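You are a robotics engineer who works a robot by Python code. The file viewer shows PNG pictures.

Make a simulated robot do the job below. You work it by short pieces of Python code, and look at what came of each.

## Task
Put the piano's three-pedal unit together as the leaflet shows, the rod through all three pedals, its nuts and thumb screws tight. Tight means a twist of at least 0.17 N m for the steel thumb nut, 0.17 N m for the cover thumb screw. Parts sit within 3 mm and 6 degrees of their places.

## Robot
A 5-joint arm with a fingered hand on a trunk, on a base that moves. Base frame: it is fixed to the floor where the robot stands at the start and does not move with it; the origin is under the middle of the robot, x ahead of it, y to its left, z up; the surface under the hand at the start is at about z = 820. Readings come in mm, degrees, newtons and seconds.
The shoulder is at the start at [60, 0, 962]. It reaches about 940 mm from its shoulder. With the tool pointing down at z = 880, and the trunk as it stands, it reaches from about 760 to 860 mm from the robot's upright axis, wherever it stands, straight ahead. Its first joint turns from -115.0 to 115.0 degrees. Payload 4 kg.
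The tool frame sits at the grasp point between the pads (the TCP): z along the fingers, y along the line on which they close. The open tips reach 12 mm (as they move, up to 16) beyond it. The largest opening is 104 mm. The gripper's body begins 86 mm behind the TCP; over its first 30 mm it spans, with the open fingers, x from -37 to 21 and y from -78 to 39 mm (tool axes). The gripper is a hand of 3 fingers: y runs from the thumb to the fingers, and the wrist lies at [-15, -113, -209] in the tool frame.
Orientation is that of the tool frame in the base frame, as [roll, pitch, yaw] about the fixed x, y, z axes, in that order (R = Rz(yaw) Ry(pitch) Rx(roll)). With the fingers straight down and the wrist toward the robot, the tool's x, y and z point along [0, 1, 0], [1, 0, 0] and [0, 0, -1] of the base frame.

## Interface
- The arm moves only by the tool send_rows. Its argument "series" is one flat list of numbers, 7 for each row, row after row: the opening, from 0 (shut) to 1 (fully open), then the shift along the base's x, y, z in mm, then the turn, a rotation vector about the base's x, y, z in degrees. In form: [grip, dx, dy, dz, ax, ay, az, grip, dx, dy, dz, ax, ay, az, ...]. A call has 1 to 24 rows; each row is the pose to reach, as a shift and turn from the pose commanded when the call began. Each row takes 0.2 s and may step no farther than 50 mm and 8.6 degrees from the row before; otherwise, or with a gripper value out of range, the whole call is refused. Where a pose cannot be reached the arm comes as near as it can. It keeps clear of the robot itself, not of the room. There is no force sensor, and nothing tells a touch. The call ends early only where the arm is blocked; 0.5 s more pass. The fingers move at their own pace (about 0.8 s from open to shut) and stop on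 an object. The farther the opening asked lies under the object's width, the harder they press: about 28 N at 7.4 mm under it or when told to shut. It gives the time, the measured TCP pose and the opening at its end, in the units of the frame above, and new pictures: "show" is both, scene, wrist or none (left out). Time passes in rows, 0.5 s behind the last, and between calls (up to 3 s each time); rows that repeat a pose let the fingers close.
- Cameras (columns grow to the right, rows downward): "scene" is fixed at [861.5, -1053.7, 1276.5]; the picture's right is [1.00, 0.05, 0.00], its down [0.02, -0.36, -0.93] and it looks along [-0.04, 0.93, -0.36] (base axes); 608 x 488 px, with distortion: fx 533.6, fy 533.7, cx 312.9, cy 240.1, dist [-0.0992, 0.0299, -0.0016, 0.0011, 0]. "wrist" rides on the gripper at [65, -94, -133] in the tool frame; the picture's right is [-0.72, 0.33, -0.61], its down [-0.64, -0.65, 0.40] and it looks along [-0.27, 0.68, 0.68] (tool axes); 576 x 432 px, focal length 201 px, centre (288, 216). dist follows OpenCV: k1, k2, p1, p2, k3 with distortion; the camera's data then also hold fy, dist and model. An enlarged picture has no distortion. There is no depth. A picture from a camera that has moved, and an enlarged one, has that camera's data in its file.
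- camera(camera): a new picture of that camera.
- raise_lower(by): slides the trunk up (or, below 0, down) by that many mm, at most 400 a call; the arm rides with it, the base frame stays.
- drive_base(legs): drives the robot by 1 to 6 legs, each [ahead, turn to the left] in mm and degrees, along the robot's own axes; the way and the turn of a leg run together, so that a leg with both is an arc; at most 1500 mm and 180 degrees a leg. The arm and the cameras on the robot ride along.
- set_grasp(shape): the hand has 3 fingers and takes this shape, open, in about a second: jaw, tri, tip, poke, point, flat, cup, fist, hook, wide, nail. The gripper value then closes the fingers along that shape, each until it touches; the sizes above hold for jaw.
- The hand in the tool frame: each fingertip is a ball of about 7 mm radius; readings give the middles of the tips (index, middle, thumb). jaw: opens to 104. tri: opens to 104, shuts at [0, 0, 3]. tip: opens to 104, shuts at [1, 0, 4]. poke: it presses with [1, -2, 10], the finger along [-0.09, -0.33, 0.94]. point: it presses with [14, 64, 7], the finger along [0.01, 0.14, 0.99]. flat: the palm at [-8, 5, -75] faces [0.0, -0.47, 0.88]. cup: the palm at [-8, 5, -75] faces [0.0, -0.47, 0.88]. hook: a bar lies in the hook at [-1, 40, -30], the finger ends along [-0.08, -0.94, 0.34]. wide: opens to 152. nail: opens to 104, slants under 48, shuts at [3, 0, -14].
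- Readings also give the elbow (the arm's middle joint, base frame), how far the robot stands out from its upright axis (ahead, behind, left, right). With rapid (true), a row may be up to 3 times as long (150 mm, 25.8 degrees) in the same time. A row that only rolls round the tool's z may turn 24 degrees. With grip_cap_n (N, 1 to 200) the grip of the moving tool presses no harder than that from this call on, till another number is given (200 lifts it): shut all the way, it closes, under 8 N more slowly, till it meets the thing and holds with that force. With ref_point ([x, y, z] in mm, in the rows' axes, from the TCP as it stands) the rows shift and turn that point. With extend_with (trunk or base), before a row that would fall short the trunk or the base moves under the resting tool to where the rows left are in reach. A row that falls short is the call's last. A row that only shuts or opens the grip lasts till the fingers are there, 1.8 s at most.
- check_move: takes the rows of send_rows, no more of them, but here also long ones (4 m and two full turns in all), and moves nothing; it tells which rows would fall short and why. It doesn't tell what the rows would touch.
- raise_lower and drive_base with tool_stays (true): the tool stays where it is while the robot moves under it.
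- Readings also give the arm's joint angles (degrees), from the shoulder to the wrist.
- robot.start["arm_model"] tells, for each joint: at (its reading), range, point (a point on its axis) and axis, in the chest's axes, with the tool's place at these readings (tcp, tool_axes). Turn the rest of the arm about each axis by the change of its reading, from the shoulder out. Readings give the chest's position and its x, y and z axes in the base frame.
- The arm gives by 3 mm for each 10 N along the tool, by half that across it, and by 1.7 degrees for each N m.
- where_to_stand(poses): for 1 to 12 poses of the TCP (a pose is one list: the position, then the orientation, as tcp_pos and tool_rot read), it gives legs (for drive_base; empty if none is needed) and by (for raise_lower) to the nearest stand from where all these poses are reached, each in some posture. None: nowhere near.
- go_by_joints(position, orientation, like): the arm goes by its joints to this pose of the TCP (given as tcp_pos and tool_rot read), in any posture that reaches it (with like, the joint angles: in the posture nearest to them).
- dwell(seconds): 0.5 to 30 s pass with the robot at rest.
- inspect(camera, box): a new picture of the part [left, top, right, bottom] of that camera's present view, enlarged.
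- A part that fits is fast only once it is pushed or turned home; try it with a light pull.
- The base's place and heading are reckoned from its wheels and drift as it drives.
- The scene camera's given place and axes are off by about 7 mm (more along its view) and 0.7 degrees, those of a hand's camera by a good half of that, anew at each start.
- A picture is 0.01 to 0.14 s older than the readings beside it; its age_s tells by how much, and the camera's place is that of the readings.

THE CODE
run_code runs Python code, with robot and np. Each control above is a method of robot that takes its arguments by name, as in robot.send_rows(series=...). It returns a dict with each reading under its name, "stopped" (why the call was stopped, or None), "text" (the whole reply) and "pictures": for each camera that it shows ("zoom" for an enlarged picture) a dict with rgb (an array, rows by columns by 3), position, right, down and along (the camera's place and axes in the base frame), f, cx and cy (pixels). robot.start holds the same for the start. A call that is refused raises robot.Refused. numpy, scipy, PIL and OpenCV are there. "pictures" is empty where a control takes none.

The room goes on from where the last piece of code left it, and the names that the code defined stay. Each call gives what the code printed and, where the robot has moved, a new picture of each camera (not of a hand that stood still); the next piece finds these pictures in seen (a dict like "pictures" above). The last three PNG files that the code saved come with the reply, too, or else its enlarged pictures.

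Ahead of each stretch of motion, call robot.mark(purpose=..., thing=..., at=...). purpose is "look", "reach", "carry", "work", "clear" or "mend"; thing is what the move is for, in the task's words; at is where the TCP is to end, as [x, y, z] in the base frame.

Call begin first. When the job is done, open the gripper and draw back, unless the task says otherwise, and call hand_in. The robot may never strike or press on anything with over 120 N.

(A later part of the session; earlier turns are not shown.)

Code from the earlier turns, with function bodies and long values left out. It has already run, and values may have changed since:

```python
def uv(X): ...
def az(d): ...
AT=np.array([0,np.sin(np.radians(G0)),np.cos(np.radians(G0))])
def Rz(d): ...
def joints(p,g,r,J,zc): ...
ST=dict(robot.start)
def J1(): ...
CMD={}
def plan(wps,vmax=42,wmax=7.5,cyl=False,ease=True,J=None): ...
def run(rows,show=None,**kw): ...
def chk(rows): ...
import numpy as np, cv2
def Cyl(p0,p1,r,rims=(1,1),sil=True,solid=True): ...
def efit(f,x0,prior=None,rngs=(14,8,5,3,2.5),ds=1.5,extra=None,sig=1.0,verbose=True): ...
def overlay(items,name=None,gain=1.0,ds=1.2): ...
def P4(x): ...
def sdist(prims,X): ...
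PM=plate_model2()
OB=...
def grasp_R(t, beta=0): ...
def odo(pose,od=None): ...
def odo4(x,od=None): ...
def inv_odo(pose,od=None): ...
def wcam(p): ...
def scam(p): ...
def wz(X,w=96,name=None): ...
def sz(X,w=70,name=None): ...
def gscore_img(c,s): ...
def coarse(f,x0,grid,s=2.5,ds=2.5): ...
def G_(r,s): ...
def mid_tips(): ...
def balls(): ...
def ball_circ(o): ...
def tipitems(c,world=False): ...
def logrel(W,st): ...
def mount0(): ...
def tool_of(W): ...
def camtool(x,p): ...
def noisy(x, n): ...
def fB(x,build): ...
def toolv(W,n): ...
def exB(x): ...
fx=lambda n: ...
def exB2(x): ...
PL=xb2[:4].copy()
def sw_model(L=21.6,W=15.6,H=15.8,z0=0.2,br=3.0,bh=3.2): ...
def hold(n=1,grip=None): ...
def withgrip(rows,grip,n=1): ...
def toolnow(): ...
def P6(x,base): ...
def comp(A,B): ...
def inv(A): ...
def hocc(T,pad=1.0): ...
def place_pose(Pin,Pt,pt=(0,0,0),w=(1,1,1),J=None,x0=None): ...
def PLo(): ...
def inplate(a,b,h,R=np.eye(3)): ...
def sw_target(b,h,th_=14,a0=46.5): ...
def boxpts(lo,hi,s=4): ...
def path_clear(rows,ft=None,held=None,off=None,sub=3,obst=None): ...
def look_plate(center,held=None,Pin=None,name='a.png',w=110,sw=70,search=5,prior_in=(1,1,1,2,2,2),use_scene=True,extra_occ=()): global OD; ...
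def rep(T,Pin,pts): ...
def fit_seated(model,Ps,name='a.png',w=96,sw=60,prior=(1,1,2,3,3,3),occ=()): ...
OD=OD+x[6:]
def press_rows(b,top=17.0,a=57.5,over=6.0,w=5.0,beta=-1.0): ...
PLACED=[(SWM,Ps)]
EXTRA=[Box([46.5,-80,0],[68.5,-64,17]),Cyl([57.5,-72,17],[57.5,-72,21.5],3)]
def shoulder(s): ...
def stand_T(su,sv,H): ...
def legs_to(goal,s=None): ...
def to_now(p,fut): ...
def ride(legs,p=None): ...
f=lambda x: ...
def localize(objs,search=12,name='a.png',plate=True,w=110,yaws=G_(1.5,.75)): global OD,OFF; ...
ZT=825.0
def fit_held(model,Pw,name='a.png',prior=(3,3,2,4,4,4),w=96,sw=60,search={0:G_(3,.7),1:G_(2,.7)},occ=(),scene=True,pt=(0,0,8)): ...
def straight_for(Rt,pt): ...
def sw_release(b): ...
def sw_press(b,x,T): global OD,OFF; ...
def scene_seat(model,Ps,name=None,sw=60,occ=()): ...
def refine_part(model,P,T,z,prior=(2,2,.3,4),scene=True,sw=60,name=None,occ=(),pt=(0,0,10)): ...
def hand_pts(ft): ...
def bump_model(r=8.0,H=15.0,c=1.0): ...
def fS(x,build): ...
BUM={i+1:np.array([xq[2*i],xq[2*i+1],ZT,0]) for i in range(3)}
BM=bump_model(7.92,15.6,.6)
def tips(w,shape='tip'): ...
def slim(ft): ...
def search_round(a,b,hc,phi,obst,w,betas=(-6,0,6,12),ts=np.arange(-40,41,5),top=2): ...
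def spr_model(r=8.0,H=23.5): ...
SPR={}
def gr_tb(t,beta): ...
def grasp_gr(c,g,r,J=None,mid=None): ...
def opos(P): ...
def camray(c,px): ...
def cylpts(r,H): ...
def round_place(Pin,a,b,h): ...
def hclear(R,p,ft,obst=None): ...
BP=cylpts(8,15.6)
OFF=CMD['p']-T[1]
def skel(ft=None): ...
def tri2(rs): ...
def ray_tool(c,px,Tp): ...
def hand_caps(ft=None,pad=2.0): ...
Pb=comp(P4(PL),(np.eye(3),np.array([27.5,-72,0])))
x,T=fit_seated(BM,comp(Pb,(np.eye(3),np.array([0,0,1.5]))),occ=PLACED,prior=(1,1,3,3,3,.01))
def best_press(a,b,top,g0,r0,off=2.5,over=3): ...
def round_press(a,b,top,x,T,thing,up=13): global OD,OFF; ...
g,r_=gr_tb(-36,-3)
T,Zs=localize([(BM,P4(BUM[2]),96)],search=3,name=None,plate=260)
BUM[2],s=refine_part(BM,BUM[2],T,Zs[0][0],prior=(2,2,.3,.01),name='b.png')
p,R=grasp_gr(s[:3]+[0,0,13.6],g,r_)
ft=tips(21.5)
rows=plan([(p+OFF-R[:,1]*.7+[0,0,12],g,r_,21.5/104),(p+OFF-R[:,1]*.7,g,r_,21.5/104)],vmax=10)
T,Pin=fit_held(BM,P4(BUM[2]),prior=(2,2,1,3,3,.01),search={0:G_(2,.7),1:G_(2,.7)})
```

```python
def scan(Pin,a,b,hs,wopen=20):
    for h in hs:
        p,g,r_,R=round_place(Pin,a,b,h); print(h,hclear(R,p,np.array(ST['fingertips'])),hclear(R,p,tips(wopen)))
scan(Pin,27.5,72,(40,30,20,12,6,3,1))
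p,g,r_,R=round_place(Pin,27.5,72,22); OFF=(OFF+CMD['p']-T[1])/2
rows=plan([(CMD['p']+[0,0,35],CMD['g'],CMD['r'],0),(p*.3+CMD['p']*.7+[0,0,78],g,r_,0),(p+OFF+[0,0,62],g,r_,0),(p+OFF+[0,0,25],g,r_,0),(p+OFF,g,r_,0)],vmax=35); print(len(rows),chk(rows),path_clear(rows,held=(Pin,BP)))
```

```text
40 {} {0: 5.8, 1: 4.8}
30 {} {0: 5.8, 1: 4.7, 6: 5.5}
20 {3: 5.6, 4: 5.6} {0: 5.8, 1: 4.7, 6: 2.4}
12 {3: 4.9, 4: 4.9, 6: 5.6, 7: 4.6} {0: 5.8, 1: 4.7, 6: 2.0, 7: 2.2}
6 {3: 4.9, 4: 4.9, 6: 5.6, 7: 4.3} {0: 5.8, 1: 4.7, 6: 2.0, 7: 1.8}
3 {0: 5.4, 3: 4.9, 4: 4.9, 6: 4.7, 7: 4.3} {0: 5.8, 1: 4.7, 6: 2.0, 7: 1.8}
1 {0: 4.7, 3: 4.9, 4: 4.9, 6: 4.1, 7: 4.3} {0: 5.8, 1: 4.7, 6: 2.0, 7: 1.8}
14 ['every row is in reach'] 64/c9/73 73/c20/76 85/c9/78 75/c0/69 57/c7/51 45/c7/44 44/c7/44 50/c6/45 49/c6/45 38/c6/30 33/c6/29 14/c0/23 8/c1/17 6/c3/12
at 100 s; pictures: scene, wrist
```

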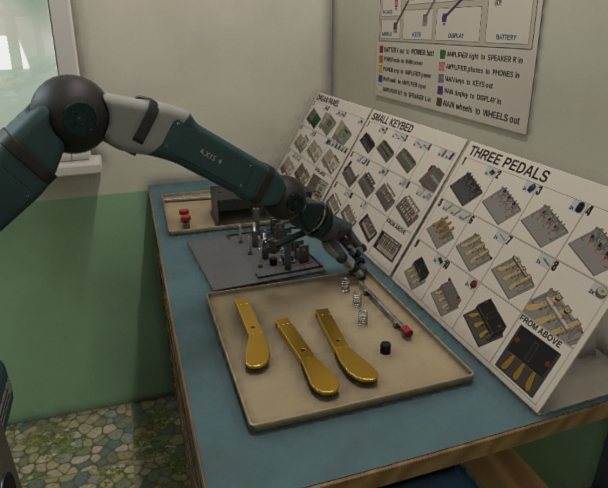

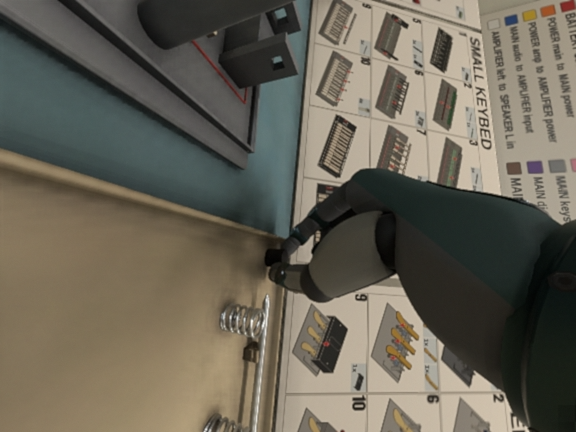

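```python
robot.mark(purpose='carry',thing='rubber bumper',at=(p-[0,0,20]).tolist())
r=run(rows); print(ST['fingertips'])
T,Pin=look_plate((27,72,10),BM,Pin,search=3,extra_occ=PLACED,prior_in=(1.5,1.5,1,3,3,.01)); rep(T,Pin,[(0,0,0),(0,0,15.6)]); OFF=CMD['p']-T[1]; print(OFF)
```

```text
t 103.6 tcp [687.5  64.6 864.7] err [-2.07 -2.15 -0.17] rot err [0.07 0.04 0.12] w 12.9 q [50.6, 38.0, 0.0, 86.4, 0.0, 3.6, -45.4] chest [344.4, -607.0, 963.1]
[[0.6, 12.3, 3.9], [-9.1, -3.7, -58.1], [1.0, -13.0, 2.7]]
fit [(276, 0.41), (599, 0.42)] sd [0.16 0.05 0.06 0.04]
OD [ 5.9  -3.11 -2.1  -0.97] change [-1.66 -0.09 -1.2  -0.3 ]
fit [(47, 0.33), (22, 0.25)] sd [0.48 0.23 0.3  0.76 0.93 0.01 0.42 0.47 0.27]
in hand [-0.17 -0.07 -0.37  0.81  0.13  0.   -0.14 -0.    0.04]
part in plate [array([26.28, 72.96, 19.62]), array([26.32, 72.71, 35.22])] rpy [ 0.89  0.19 -2.83]
[3.57 0.06 2.4 ]
at 104 s; pictures: scene, wrist, a.png
```

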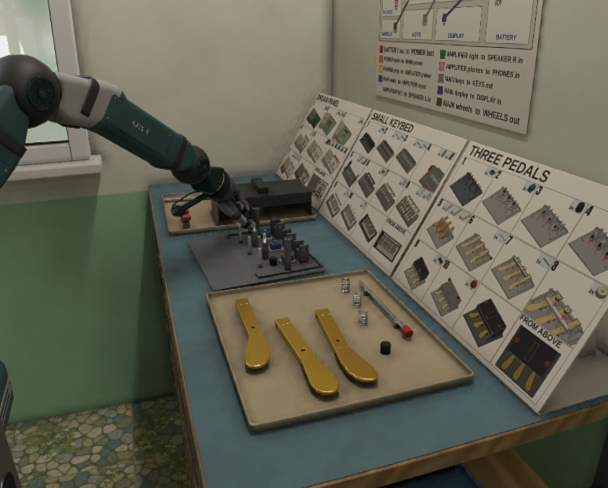

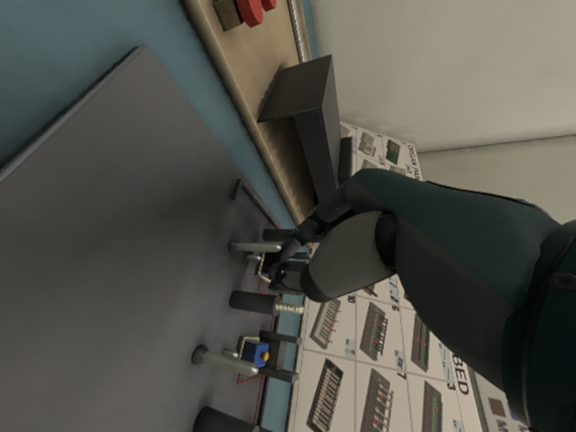

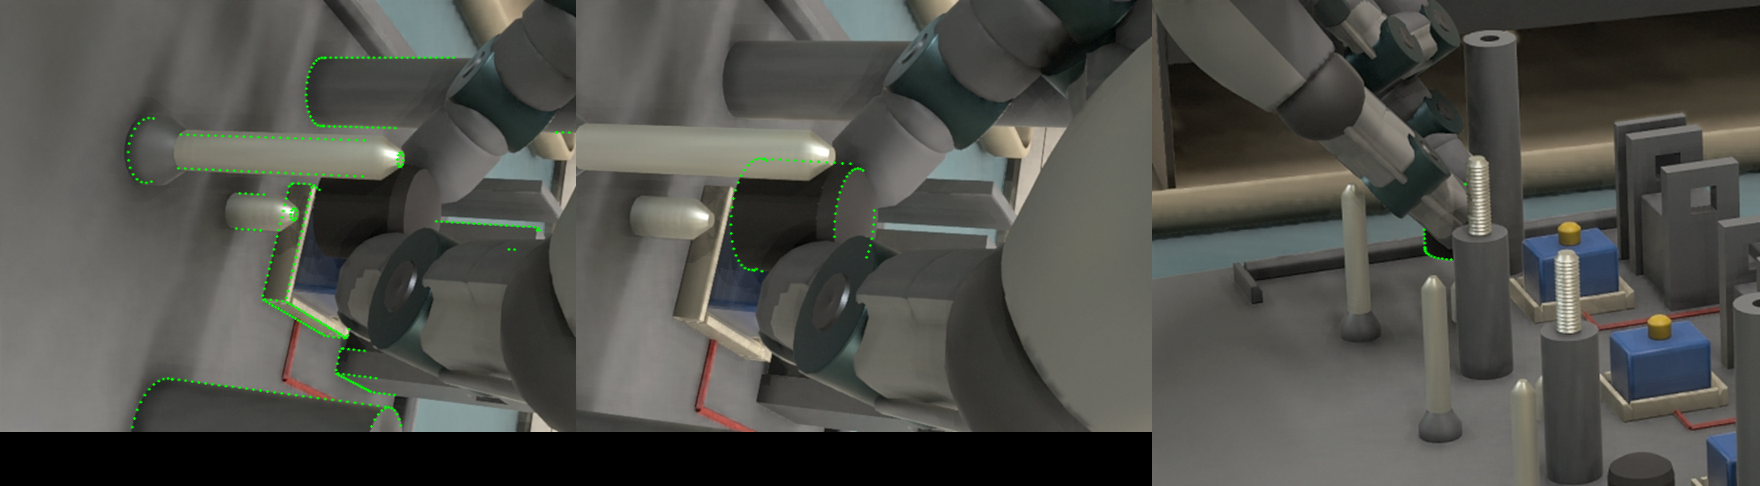

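```python
for q in PM+OB:
    if q['k']=='cyl' and abs(q['r']-2.5)<1e-6: q['r']=2.97
def round_set(a,b,h,model,wopen=20.5,hmid=14,exp=1.0):
    p,g,r_,R=round_place(Pin,a,b,h); p2=round_place(Pin,a,b,hmid)[0]
    rows=plan([(p2+OFF,g,r_,0),(p+OFF,g,r_,0)],vmax=6); r=run(withgrip(withgrip(rows,0,1),wopen/104,1)); print(ST['fingertips'])
    Pb=comp(P4(PL),(np.eye(3),np.array([a,b,0]))); x,T=fit_seated(model,comp(Pb,(np.eye(3),np.array([0,0,exp]))),occ=PLACED,prior=(1,1,3,3,3,.01)); return Pb,x,T
Pb,x,T=round_set(27.5,72,2.5,BM)
```

```text
t 105.9 tcp [688.7  65.2 846.8] err [-2.23 -1.4  -0.94] rot err [-0.1  -0.09 -0.1 ] w 21.5 q [50.7, 39.6, 0.0, 86.3, 0.0, 2.6, -46.5] chest [344.4, -607.0, 963.0]
[[1.1, 16.7, 3.8], [-8.1, -3.1, -51.0], [0.2, -17.6, 2.9]]
fit [(53, 0.29), (11, 0.46), (153, 0.61), (559, 0.41)] sd [0.19 0.12 0.14 0.49 0.61 0.01 0.13 0.04 0.06 0.04]
seat error [-2.96 -0.82  1.93  0.88 -1.03  0.  ] od change [ 0.33 -0.27  0.8   0.08]
at 106 s; pictures: scene, wrist, a.png
```

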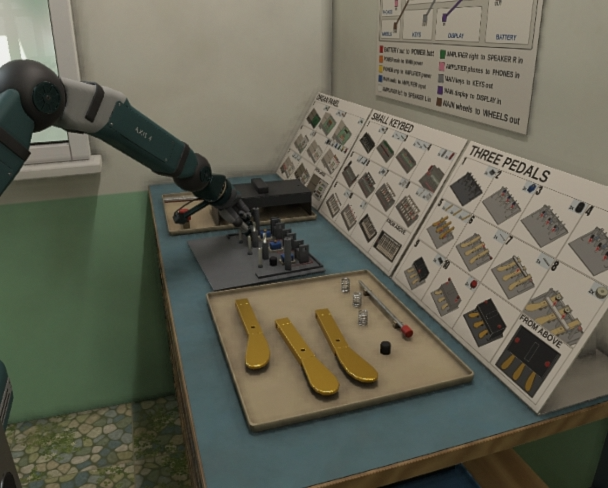

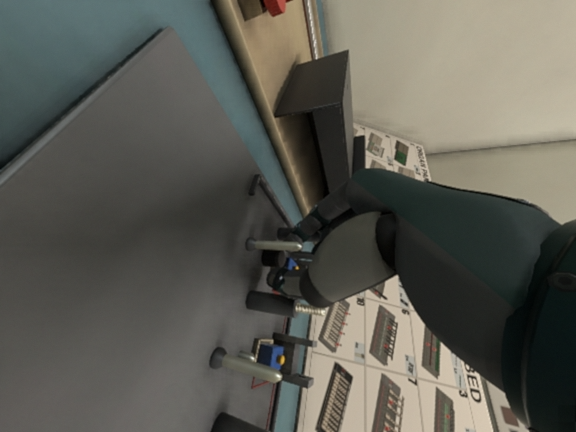

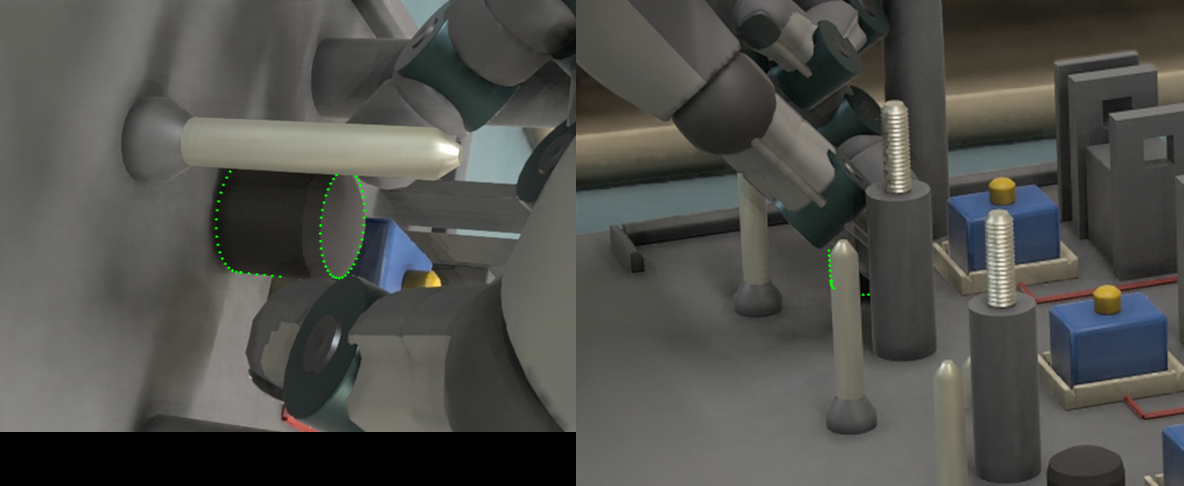

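```python
x,T=fit_seated(BM,comp(Pb,(np.eye(3),np.array([0,0,1.0]))),occ=PLACED,prior=(.05,.05,3,3,3,.01))
def round_press(a,b,top,x,T,thing,up=12,over=5.5):
    global OD,OFF
    OD=OD+x[6:]; OFF=CMD['p']-T[1]
    c,p,g,r_,R=best_press(a,b,top,CMD['g'],CMD['r']); print('press',round(c,1),g,r_)
    zup=max(CMD['p'][2]+up,p[2]+OFF[2]+5)
    rows=plan([(np.r_[CMD['p'][:2],zup],CMD['g'],CMD['r'],18/104),(np.r_[(p+OFF)[:2],zup],g,r_,0),(p+OFF+[0,0,-1],g,r_,0),(p+OFF+[0,0,-over],g,r_,0)],vmax=5,wmax=6)
    print(len(rows),[min([9]+list(hclear(w[2],w[1]-OFF,tips(w[0]*104)).values())) for w in rows[:-1]])
    robot.mark(purpose='work',thing=thing,at=p.tolist()); return rows
rows=round_press(27.5,72,16.6,x,T,'rubber bumper')
```

```text
fit [(57, 0.26), (0, None), (153, 0.58), (558, 0.41)] sd [0.05 0.05 0.13 0.37 0.64 0.01 0.13 0.04 0.06 0.04]
seat error [ 0.   -0.01  0.55  0.75 -0.99 -0.  ] od change [ 0.34 -0.27  0.79  0.07]
press 2.1 51.55571382513493 -46.49067228578422
8 [0.9, 1.1, 1.8, 4.4, 5.6, 4.5, 1.4]
at 106 s; pictures: a.png
```

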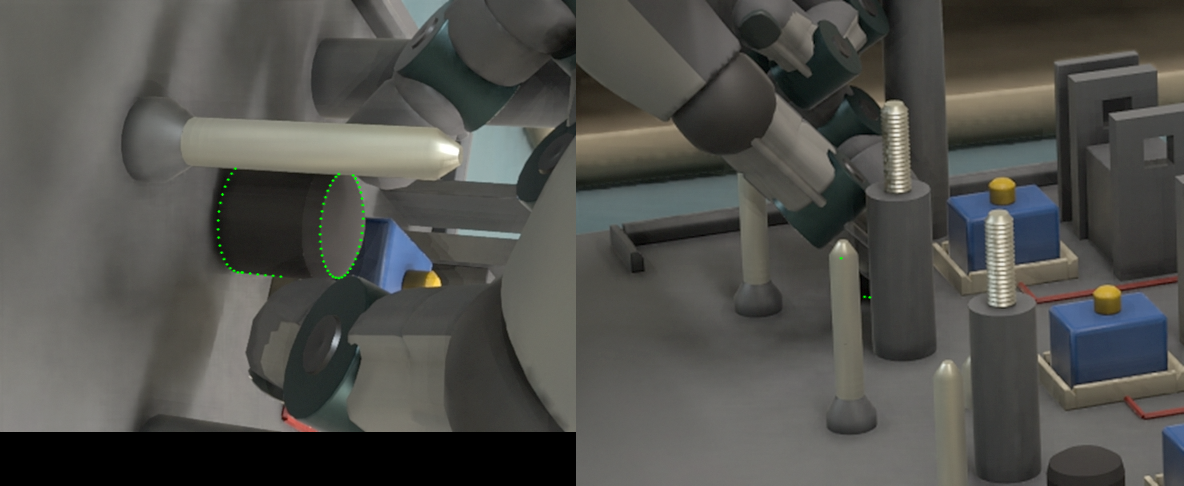

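```python
r=run(rows); print(ST['fingertips'])
x,T=fit_seated(BM,Pb,occ=PLACED,prior=(.05,.05,3,1,1,.01))
```

```text
t 108.0 tcp [686.8  61.4 852.5] err [-2.25  0.27  4.11] rot err [ 0.31 -0.17 -0.03] w 1.1 q [50.8, 38.5, 0.0, 87.6, 0.0, 2.0, -46.5] chest [344.3, -607.0, 963.1]
[[1.4, 8.2, 4.3], [-8.9, -4.4, -48.8], [0.2, -3.9, 2.0]]
fit [(38, 0.11), (15, 0.76), (245, 0.47), (714, 0.4)] sd [0.05 0.05 0.14 0.54 0.65 0.01 0.12 0.04 0.05 0.03]
seat error [ 0.   -0.   -0.11  0.18  0.1  -0.  ] od change [-0.07  0.4   1.19 -0.03]
at 108 s; pictures: scene, wrist, a.png
```

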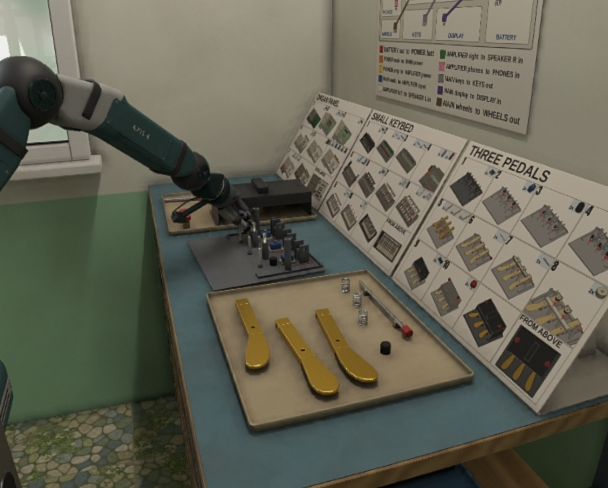

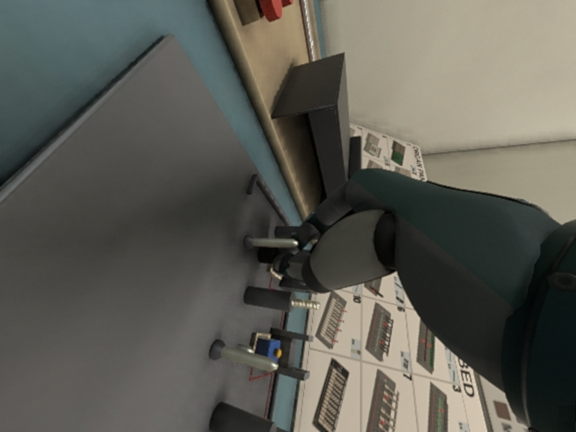

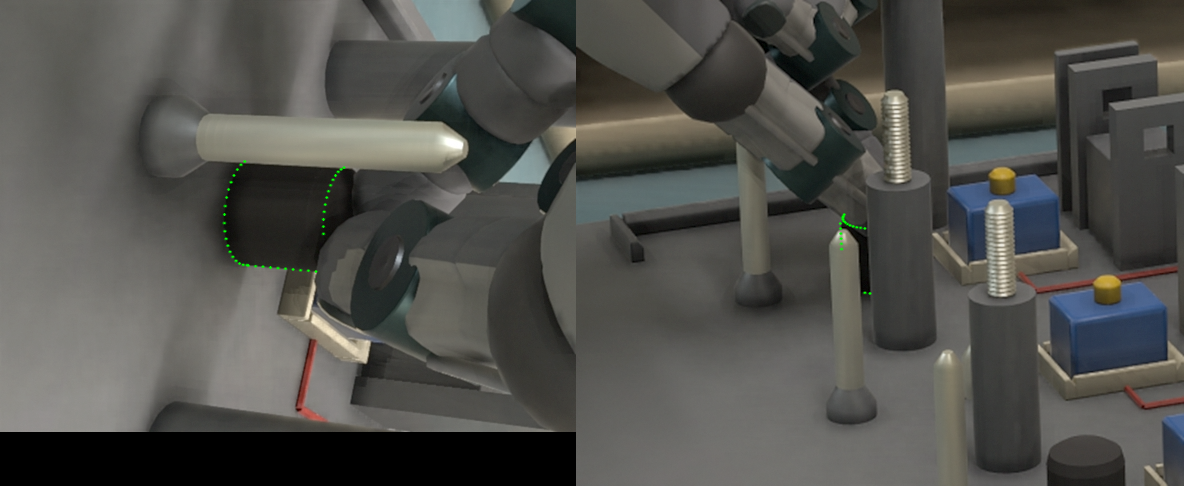

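```python
PLACED.append((BM,Pb)); EXTRA.append(Cyl([27.5,72,0],[27.5,72,16],8))
def phi_to(a,b): return az(inplate(a,b,0)[1]-J1())-PL[3]-OD[3]-1.0
def search2(a,b,hc,obst,ws=(12,20),betas=(-4,0,4),ts=np.arange(-40,1,2.5),top=5):
    phi=phi_to(a,b); out=[]
    for beta in betas:
        for t in ts:
            Rg=grasp_R(t,beta); R=Rz(phi-az(Rg@AT))@Rg; m=99
            for w in ws:
                ft=tips(w); P,r,k=slim(ft); p=np.array([a,b,hc])-R@((ft[0]+ft[2])/2); d=sdist(obst,P@R.T+p)-r; 
                if d.min()<m: m=d.min(); kk=k[d.argmin()]
            out.append((round(float(m),1),int(kk),float(t),beta,round(az(R[:,1]))))
    return sorted(out,reverse=True)[:top]
print(search2(27.5,0,12.5+4.5,OB+EXTRA,top=8))
BOB=[Cyl([27.5,0,0],[27.5,0,16],8)]
for b in (-72,0,72): print(b,search2(0,b,19+5,OB+EXTRA+BOB,ts=np.arange(-25,1,5),betas=(0,4)))
```

```text
[(2.0, 0, -15.0, 0, 48), (1.6, 2, -15.0, 4, 50), (1.6, 0, -12.5, 4, 47), (1.6, 0, -15.0, -4, 47), (1.1, 0, -12.5, 0, 45), (0.8, 0, -12.5, -4, 44), (0.6, 0, -10.0, 4, 43), (0.2, 0, -10.0, 0, 42)]
-72 [(2.9, 6, -5.0, 0, 31), (2.6, 0, 0.0, 0, 25), (1.9, 1, -25.0, 0, 54), (1.8, 1, -5.0, 4, 32), (1.7, 0, 0.0, 4, 25)]
0 [(2.9, 6, 0.0, 0, 30), (2.9, 6, -25.0, 4, 62), (2.9, 6, -25.0, 0, 60), (2.8, 0, 0.0, 4, 30), (1.9, 1, -5.0, 0, 37)]
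72 [(2.9, 6, 0.0, 4, 35), (2.9, 6, 0.0, 0, 35), (2.9, 6, -5.0, 4, 43), (2.9, 6, -5.0, 0, 42), (2.9, 6, -10.0, 4, 50)]
at 108 s; pictures: none, as the robot has not moved
```

```python
def goto_round(P,hc,t,beta,thing,model,w=24,rise=72,plate=False,occ=()):
    g,r_=gr_tb(t,beta); p,R=grasp_gr(opos(P)+[0,0,hc],g,r_)
    top=max(CMD['p'][2]+rise,915)
    rows=plan([(CMD['p']+[0,0,30],CMD['g'],CMD['r'],CMD['grip']),(np.r_[CMD['p'][:2]*.9+p[:2]*.1,top],CMD['g']*.9+g*.1,CMD['r']*.9+r_*.1,12/104),(np.r_[CMD['p'][:2]*.15+p[:2]*.85,top-5],g,r_,w/104),(p+OFF+[0,0,32],g,r_,w/104)],vmax=38); print(len(rows),chk(rows),path_clear(rows,tips(8)))
    robot.mark(purpose='reach',thing=thing,at=p.tolist()); run(rows); return g,r_
def see_part(model,P,name='b.png',prior=(2,2,.3,.01),occ=(),search=4):
    global OFF
    T=toolnow(); OFF=CMD['p']-T[1]; z=wz(opos(P)+[0,0,10],96); zs=sz(P[:3]+[0,0,10],60)
    f=lambda x:[(wcam(z),model,odo(P4(x),OD+np.r_[x[4:7],0]),[hocc(T,1)]),(scam(zs),model,P4(x),[(hand_caps(None,1),inv_odo(T))]+list(occ))]
    x=np.r_[P,0,0,0]; x=coarse(lambda x:f(x)[:1],x,{4:G_(search,.7),5:G_(search,.7)},s=2)
    x=efit(f,x,prior=np.r_[prior,2,2,.7],rngs=(8,5,3,2.5),ds=1.0); print('part',x[:4],x[:4]-P,'wrist offset',x[4:],'OFF',OFF); overlay(f(x),name)
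    return x[:4],odo4(x[:4],OD+np.r_[x[4:7],0])
g,r_=goto_round(BUM[3],12.8,-15,0,'rubber bumper',BM)
BUM[3],s=see_part(BM,BUM[3])
```

```text
17 ['every row is in reach'] 1/c0 2/c6 11/c6 28/c6 25/c6 19/c6 17/c0 19/c0 45/c1 76/c1 99/c-1 99/c-1 99/c-1 99/c-1 99/c-1 99/c-1 99/c-1
t 111.9 tcp [ 946.3 -378.7  874.1] err [-1.23 -3.01  1.27] rot err [-0.25  0.18  0.05] w 24.9 q [95.7, 30.6, 0.0, 91.0, 0.0, 19.1, -24.1] chest [344.3, -607.1, 963.0]
fit [(98, 0.09), (101, 0.11)] sd [0.07 0.42 0.27 0.01 0.39 0.45 0.47]
part [ 941.69 -369.77  825.      0.  ] [0.07 0.13 0.   0.  ] wrist offset [ 2.08 -0.02  0.04] OFF [2.06 2.91 0.07]
at 112 s; pictures: scene, wrist, b.png
```

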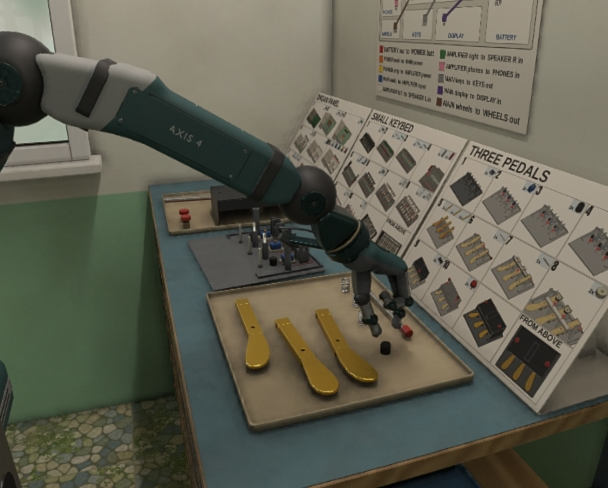

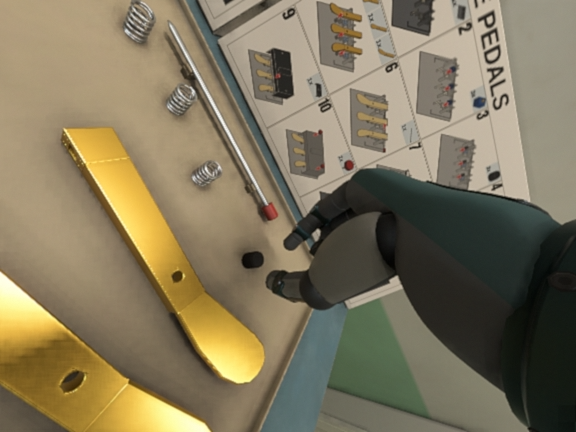

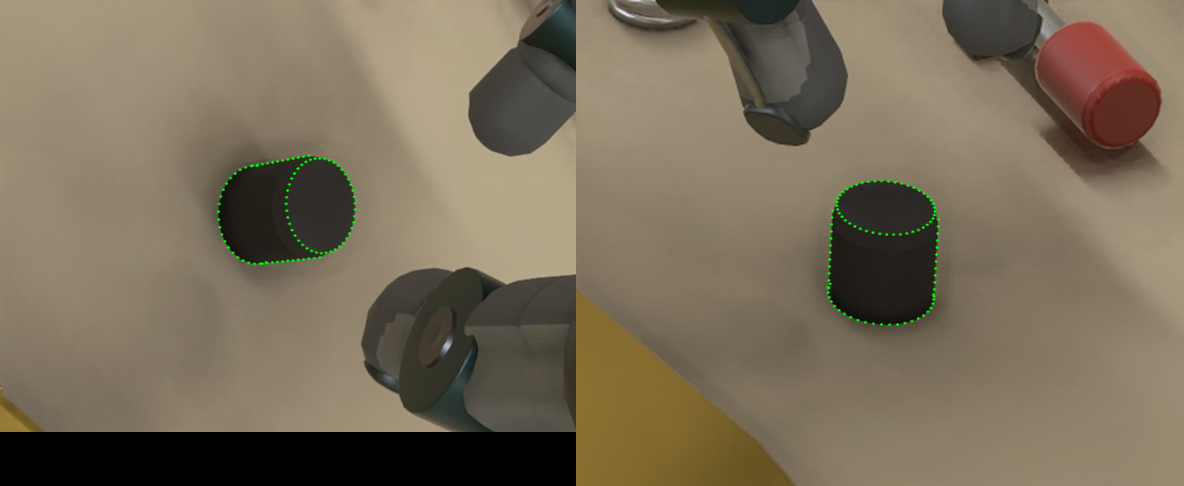

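```python
def pick_round(model,P,s,hc,g,r_,w=24,cap=8):
    p,R=grasp_gr(s[:3]+[0,0,hc],g,r_)
    rows=plan([(p+OFF+[0,0,14],g,r_,w/104),(p+OFF,g,r_,w/104)],vmax=14)
    run(withgrip(rows,0.0),grip_cap_n=cap); print(ST['fingertips'])
    return fit_held(model,P4(P),prior=(2,2,1,3,3,.01),search={0:G_(2,.7),1:G_(2,.7)})
T,Pin=pick_round(BM,BUM[3],s,13.0,g,r_)
scan(Pin,27.5,0,(30,20,12,6,4,2))
def carry_round(Pin,a,b,h,pts,over=85):
    p,g,r_,R=round_place(Pin,a,b,h); pt=round_place(Pin,a,b,over)[0]; c=CMD['p']
    rows=plan([(c+[0,0,35],CMD['g'],CMD['r'],0),(np.r_[c[:2]*.7+p[:2]*.3,pt[2]],g,r_,0),(pt+OFF-[0,0,8],g,r_,0),(p+OFF+[0,0,22],g,r_,0),(p+OFF,g,r_,0)],vmax=36); print(len(rows),chk(rows),path_clear(rows,held=(Pin,pts)))
    return rows,p
OFF=np.array([2.2,1.0,0.5]); rows,p=carry_round(Pin,27.5,0,22,BP)
```

```text
t 114.3 tcp [ 947.4 -375.6  840.5] err [-1.59 -2.67  0.08] rot err [-0.06  0.43 -0.19] w 11.1 q [95.4, 33.8, 0.0, 91.8, 0.0, 15.2, -23.9] chest [344.5, -607.1, 963.0]
[[1.0, 11.9, 3.9], [-9.6, -4.6, -50.3], [0.2, -13.2, 3.3]]
fit [(16, 0.71), (56, 0.24)] sd [0.14 0.6  0.38 1.22 0.95 0.01 0.52 0.6  0.55]
moved [ 0.49  1.52  0.85 -0.47  2.28  0.    0.01 -0.23  0.11]
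tips in part frame [array([11.99,  8.6 , 12.89]), array([-5.53,  1.57, 67.35]), array([-8.08, -6.5 , 12.84])] off [ 1.18  0.15 -0.64]
30 {} {}
20 {} {}
12 {0: 5.7, 1: 4.4, 2: 4.4, 7: 5.1} {0: 5.0}
6 {0: 3.1, 1: 3.6, 2: 2.3, 6: 4.1, 7: 3.9} {0: 2.0, 1: 5.4, 2: 4.0, 7: 5.8}
4 {0: 2.9, 1: 3.6, 2: 1.6, 6: 2.9, 7: 3.8} {0: 1.7, 1: 5.0, 2: 3.3, 7: 5.6}
2 {0: 2.9, 1: 3.1, 2: 0.9, 6: 2.1, 7: 3.5} {0: 1.7, 1: 4.5, 2: 2.5, 7: 5.5}
17 ['every row is in reach'] 99/c-1/99 99/c-1/99 99/c-1/99 99/c-1/99 99/c-1/99 99/c-1/99 99/c-1/99 99/c-1/99 75/c1/78 45/c0/45 24/c0/19 24/c0/18 28/c6/21 29/c6/24 23/c6/22 12/c1/17 7/c1/12
at 114 s; pictures: scene, wrist, a.png
```

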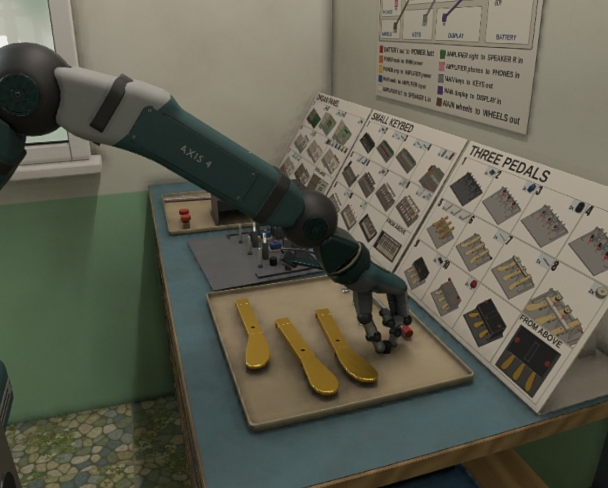

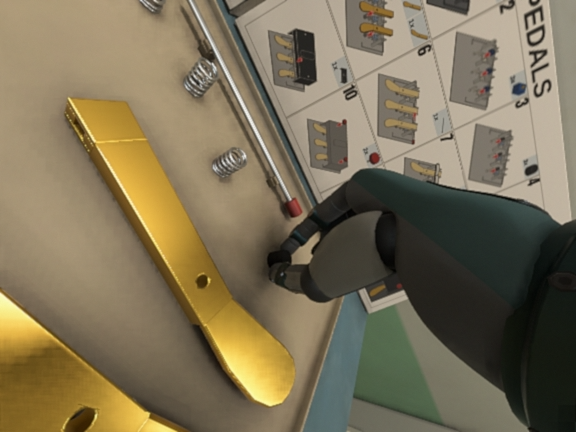

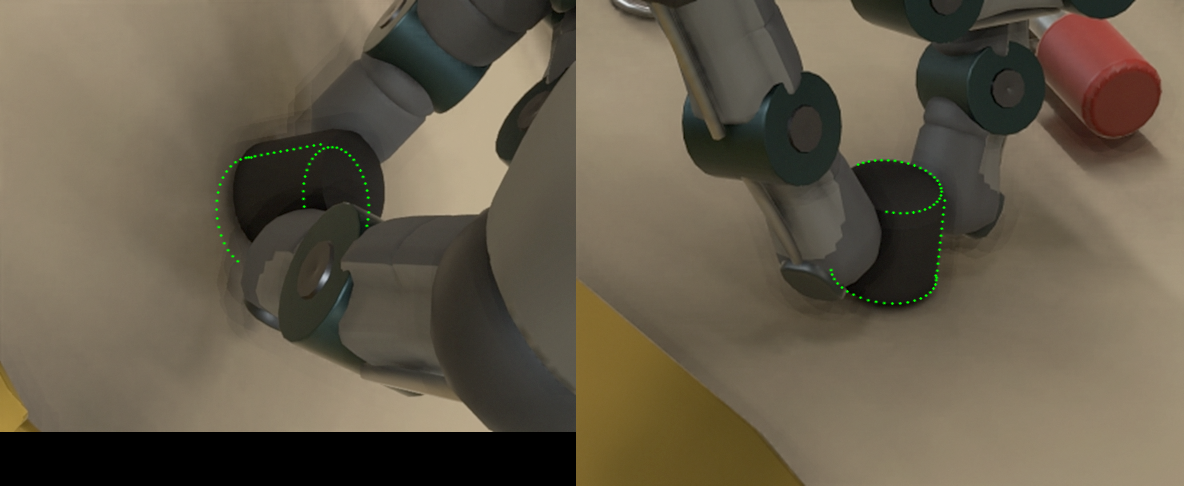

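```python
ODp=OD.copy(); OD[:3]+=(s-odo4(BUM[3]))[:3]
T,Pin=fit_held(BM,P4(BUM[3]),prior=(2,2,1,3,3,.01),search={0:G_(2,.7),1:G_(2,.7)},name='b.png'); OD=ODp
_pr=pick_round
def pick_round(model,P,s,hc,g,r_,**k):
    global OD
    ODp=OD.copy(); OD[:3]+=(s-odo4(P))[:3]
    try: return _pr(model,P,s,hc,g,r_,**k)
    finally: OD=ODp
scan(Pin,27.5,0,(20,12,6,4,2)); rows,p=carry_round(Pin,27.5,0,23,BP)
robot.mark(purpose='carry',thing='rubber bumper',at=(p-[0,0,20]).tolist())
r=run(rows); print(ST['fingertips'])
T,Pin=look_plate((27,0,10),BM,Pin,search=3,extra_occ=PLACED,prior_in=(1.5,1.5,1,3,3,.01)); rep(T,Pin,[(0,0,0),(0,0,15.6)]); OFF=CMD['p']-T[1]; print(OFF); scan(Pin,27.5,0,(12,6,4,2))
```

```text
fit [(52, 0.44), (57, 0.17)] sd [0.12 0.55 0.36 0.63 0.7  0.01 0.46 0.57 0.48]
moved [ 0.54  1.98  0.57 -0.55  2.48 -0.    0.77  0.71  1.45]
tips in part frame [array([ 9.12,  7.18, 11.7 ]), array([-8.59,  0.06, 66.09]), array([-10.95,  -7.93,  11.56])] off [ 1.18  0.15 -0.64]
20 {1: 5.6} {}
12 {1: 2.9, 2: 2.9, 7: 5.4} {0: 4.6, 1: 4.1, 2: 4.1}
6 {0: 4.9, 1: 2.4, 2: 0.7, 7: 4.7} {0: 2.2, 1: 3.5, 2: 1.8}
4 {0: 4.1, 1: 2.4, 2: 0.1, 6: 5.3, 7: 4.7} {0: 2.2, 1: 3.5, 2: 1.1}
2 {0: 3.5, 1: 2.2, 2: -0.7, 6: 4.5, 7: 4.7} {0: 2.2, 1: 2.9, 2: 0.3}
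17 ['every row is in reach'] 99/c-1/99 99/c-1/99 99/c-1/99 99/c-1/99 99/c-1/99 99/c-1/99 99/c-1/99 99/c-1/99 75/c1/78 45/c0/45 23/c0/19 22/c0/17 26/c6/21 27/c6/24 22/c6/22 12/c1/17 7/c1/13
t 118.1 tcp [718.5   1.2 866.4] err [-0.38  0.1   0.88] rot err [-0.35  0.26  0.1 ] w 10.5 q [56.7, 35.4, 0.0, 85.3, 0.0, 17.9, -24.0] chest [344.5, -607.0, 963.0]
[[1.0, 11.9, 3.9], [-9.3, -2.6, -57.4], [1.4, -13.1, 3.4]]
fit [(194, 0.5), (740, 0.33)] sd [0.15 0.05 0.1  0.04]
OD [ 7.7  -2.73 -2.06 -0.88] change [ 1.46  0.65 -0.76  0.02]
fit [(49, 0.18), (17, 1.02)] sd [0.51 0.12 0.39 0.68 0.73 0.01 0.47 0.48 0.35]
in hand [-0.33  0.69  0.58  0.11 -0.07 -0.   -0.05 -0.06 -0.12]
part in plate [array([26.89,  2.48, 24.03]), array([26.98,  2.49, 39.63])] rpy [ 0.04  0.35 13.52]
[ 1.62 -1.37  0.81]
12 {0: 5.9, 1: 3.4, 2: 3.4, 7: 4.8} {0: 3.7, 1: 4.6, 2: 4.5}
6 {0: 4.3, 1: 3.1, 2: 1.2, 6: 5.6, 7: 4.4} {0: 1.5, 1: 4.2, 2: 2.2}
4 {0: 3.8, 1: 3.1, 2: 0.4, 6: 5.0, 7: 4.4} {0: 1.4, 1: 4.1, 2: 1.4}
2 {0: 3.2, 1: 2.7, 2: -0.2, 6: 4.1, 7: 4.4} {0: 1.4, 1: 3.4, 2: 0.7, 6: 5.6}
at 118 s; pictures: scene, wrist, b.png, a.png
```

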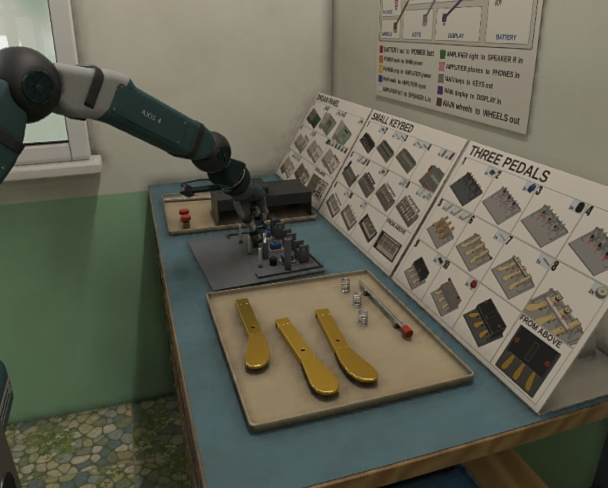

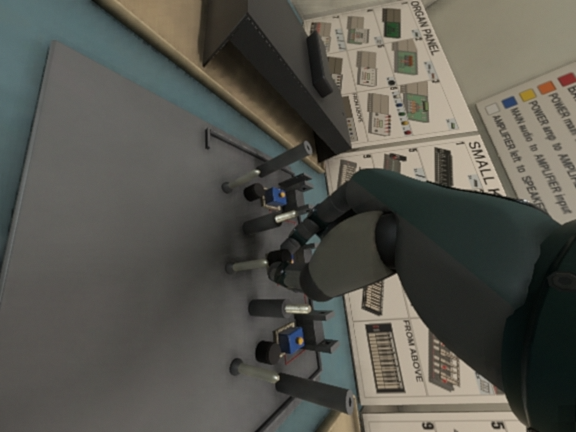

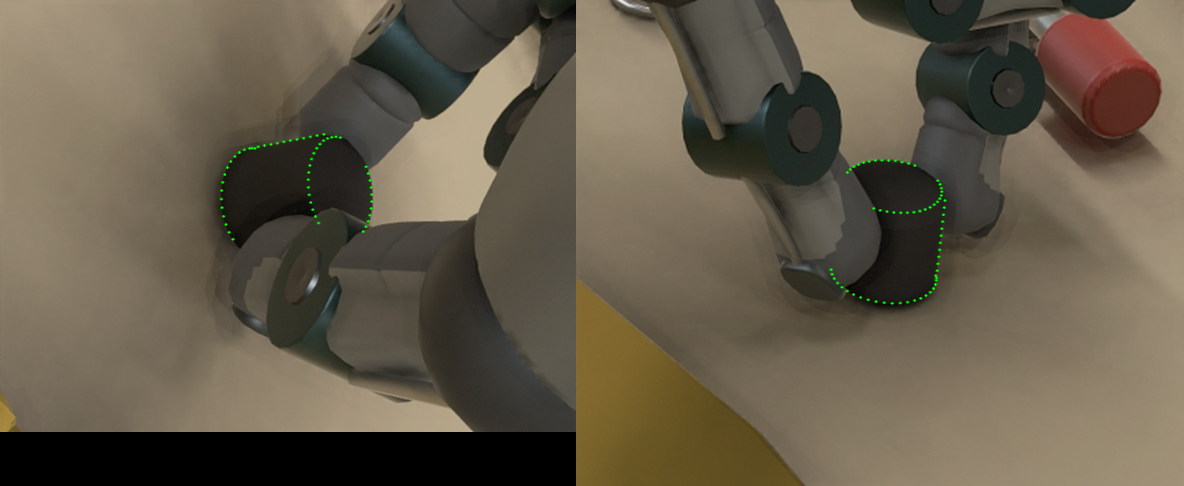

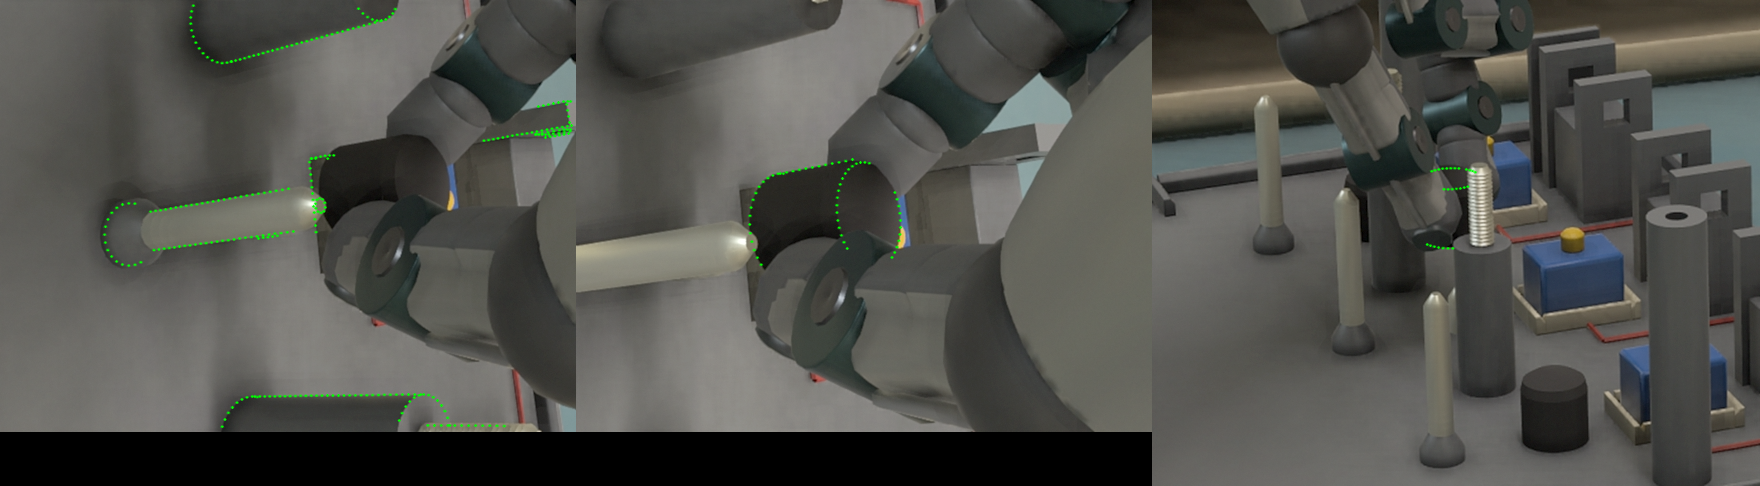

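```python
def round_set(a,b,h,model,wopen=20.5,hmid=15,exp=1.0,pri=.05):
    p,g,r_,R=round_place(Pin,a,b,h); p2=round_place(Pin,a,b,hmid)[0]
    rows=plan([(p2+OFF,g,r_,0),(p+OFF,g,r_,0)],vmax=6); r=run(withgrip(withgrip(rows,0,1),wopen/104,1)); print(ST['fingertips'])
    Pb=comp(P4(PL),(np.eye(3),np.array([a,b,0]))); x,T=fit_seated(model,comp(Pb,(np.eye(3),np.array([0,0,exp]))),occ=PLACED,prior=(pri,pri,3,3,3,.01)); return Pb,x,T
Pb,x,T=round_set(27.5,0,4,BM)
rows=round_press(27.5,0,16.6,x,T,'rubber bumper')
```

```text
t 120.6 tcp [718.7  -1.3 846.6] err [-1.68 -0.36  1.11] rot err [-0.06  0.12  0.05] w 19.8 q [57.0, 36.8, 0.0, 86.5, 0.0, 15.3, -24.1] chest [344.4, -607.1, 963.0]
[[0.2, 16.7, 3.5], [-7.8, -4.3, -51.6], [0.9, -18.3, 3.3]]
fit [(60, 0.66), (8, 0.86), (165, 0.63), (570, 0.32)] sd [0.05 0.05 0.14 0.4  0.78 0.01 0.15 0.06 0.1  0.04]
seat error [-0.   -0.02  0.23  1.41 -0.52  0.  ] od change [-1.66 -1.45  0.84 -0.03]
press 2.1 41.690719105941156 -24.168151935222376
7 [1.2, 3.0, 5.9, 6.0, 4.3, 1.5]
at 121 s; pictures: scene, wrist, a.png
```

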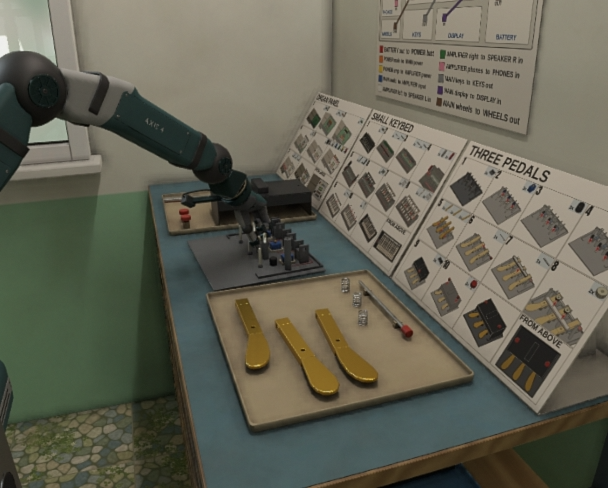

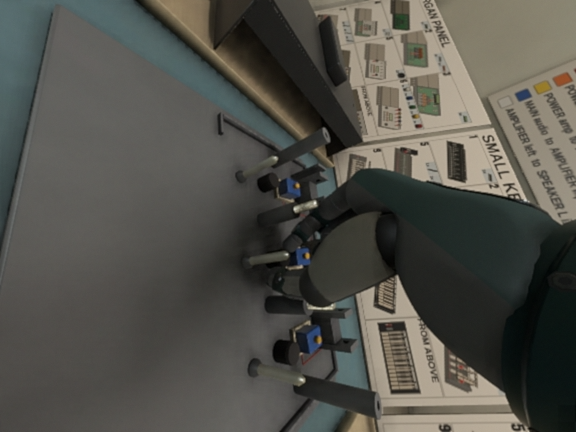

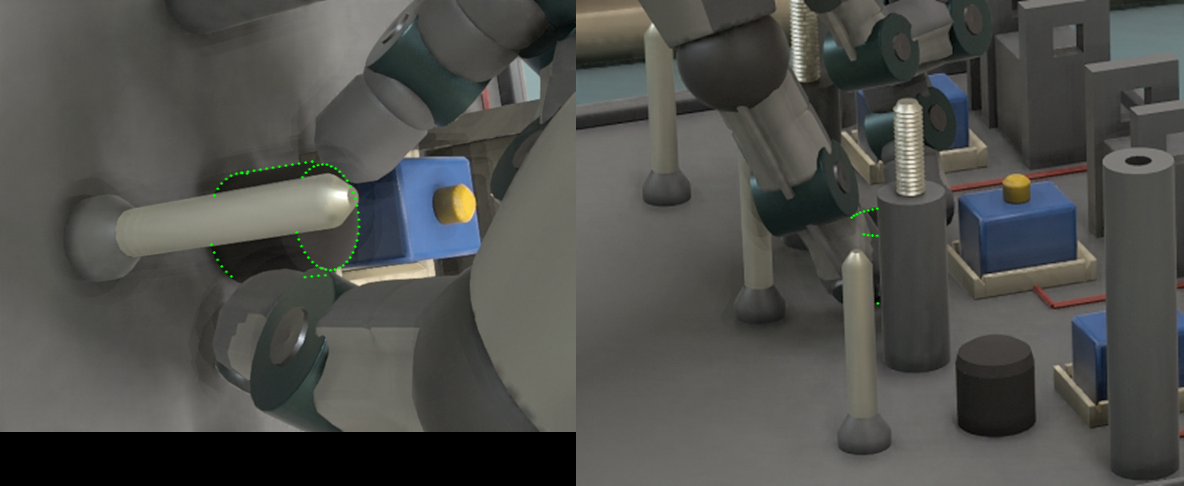

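```python
r=run(rows); print(ST['fingertips'])
x,T=fit_seated(BM,Pb,occ=PLACED,prior=(.05,.05,3,1,1,.01))
PLACED.append((BM,Pb)); EXTRA.append(Cyl([27.5,0,0],[27.5,0,16],8))
SM=[Cyl([0,0,0.8],[0,0,22.0],8.0,rims=(1,1),sil=True)]
g,r_=goto_round(SPR[1],18.5,-4,0,'spring',SM)
SPR[1],s=see_part(SM,SPR[1])
```

```text
t 122.5 tcp [718.2  -3.6 854.9] err [-0.    0.77  6.31] rot err [ 0.34 -0.21  0.01] w 0.3 q [57.0, 35.6, 0.0, 87.3, 0.0, 15.1, -24.1] chest [344.1, -607.3, 963.1]
[[1.1, 5.0, 5.1], [-8.6, -3.4, -48.2], [0.2, -6.8, 2.4]]
fit [(39, 0.11), (10, 0.23), (133, 0.57), (694, 0.33)] sd [0.05 0.04 0.2  0.46 0.7  0.01 0.15 0.06 0.09 0.04]
seat error [-0.   -0.01 -0.11  0.11  0.05  0.  ] od change [0.88 1.66 0.77 0.03]
10 ['every row is in reach'] 1/c0 10/c6 14/c6 24/c6 16/c6 19/c6 45/c6 78/c6 96/c0 97/c0
t 124.9 tcp [ 892.4 -173.3  879. ] err [-2.22  0.39  0.87] rot err [ 0.  -0.   0.3] w 19.2 q [78.5, 37.1, 0.0, 78.8, 0.0, 26.8, -6.6] chest [344.5, -607.0, 963.0]
fit [(67, 1.06), (75, 0.87)] sd [0.11 0.57 0.27 0.01 0.47 0.59 0.61]
part [ 885.13 -167.08  824.97   -0.  ] [ 0.11  0.57 -0.03 -0.  ] wrist offset [ 0.39  0.96 -0.1 ] OFF [ 3.01 -1.08  0.61]
at 125 s; pictures: scene, wrist, a.png, b.png
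```

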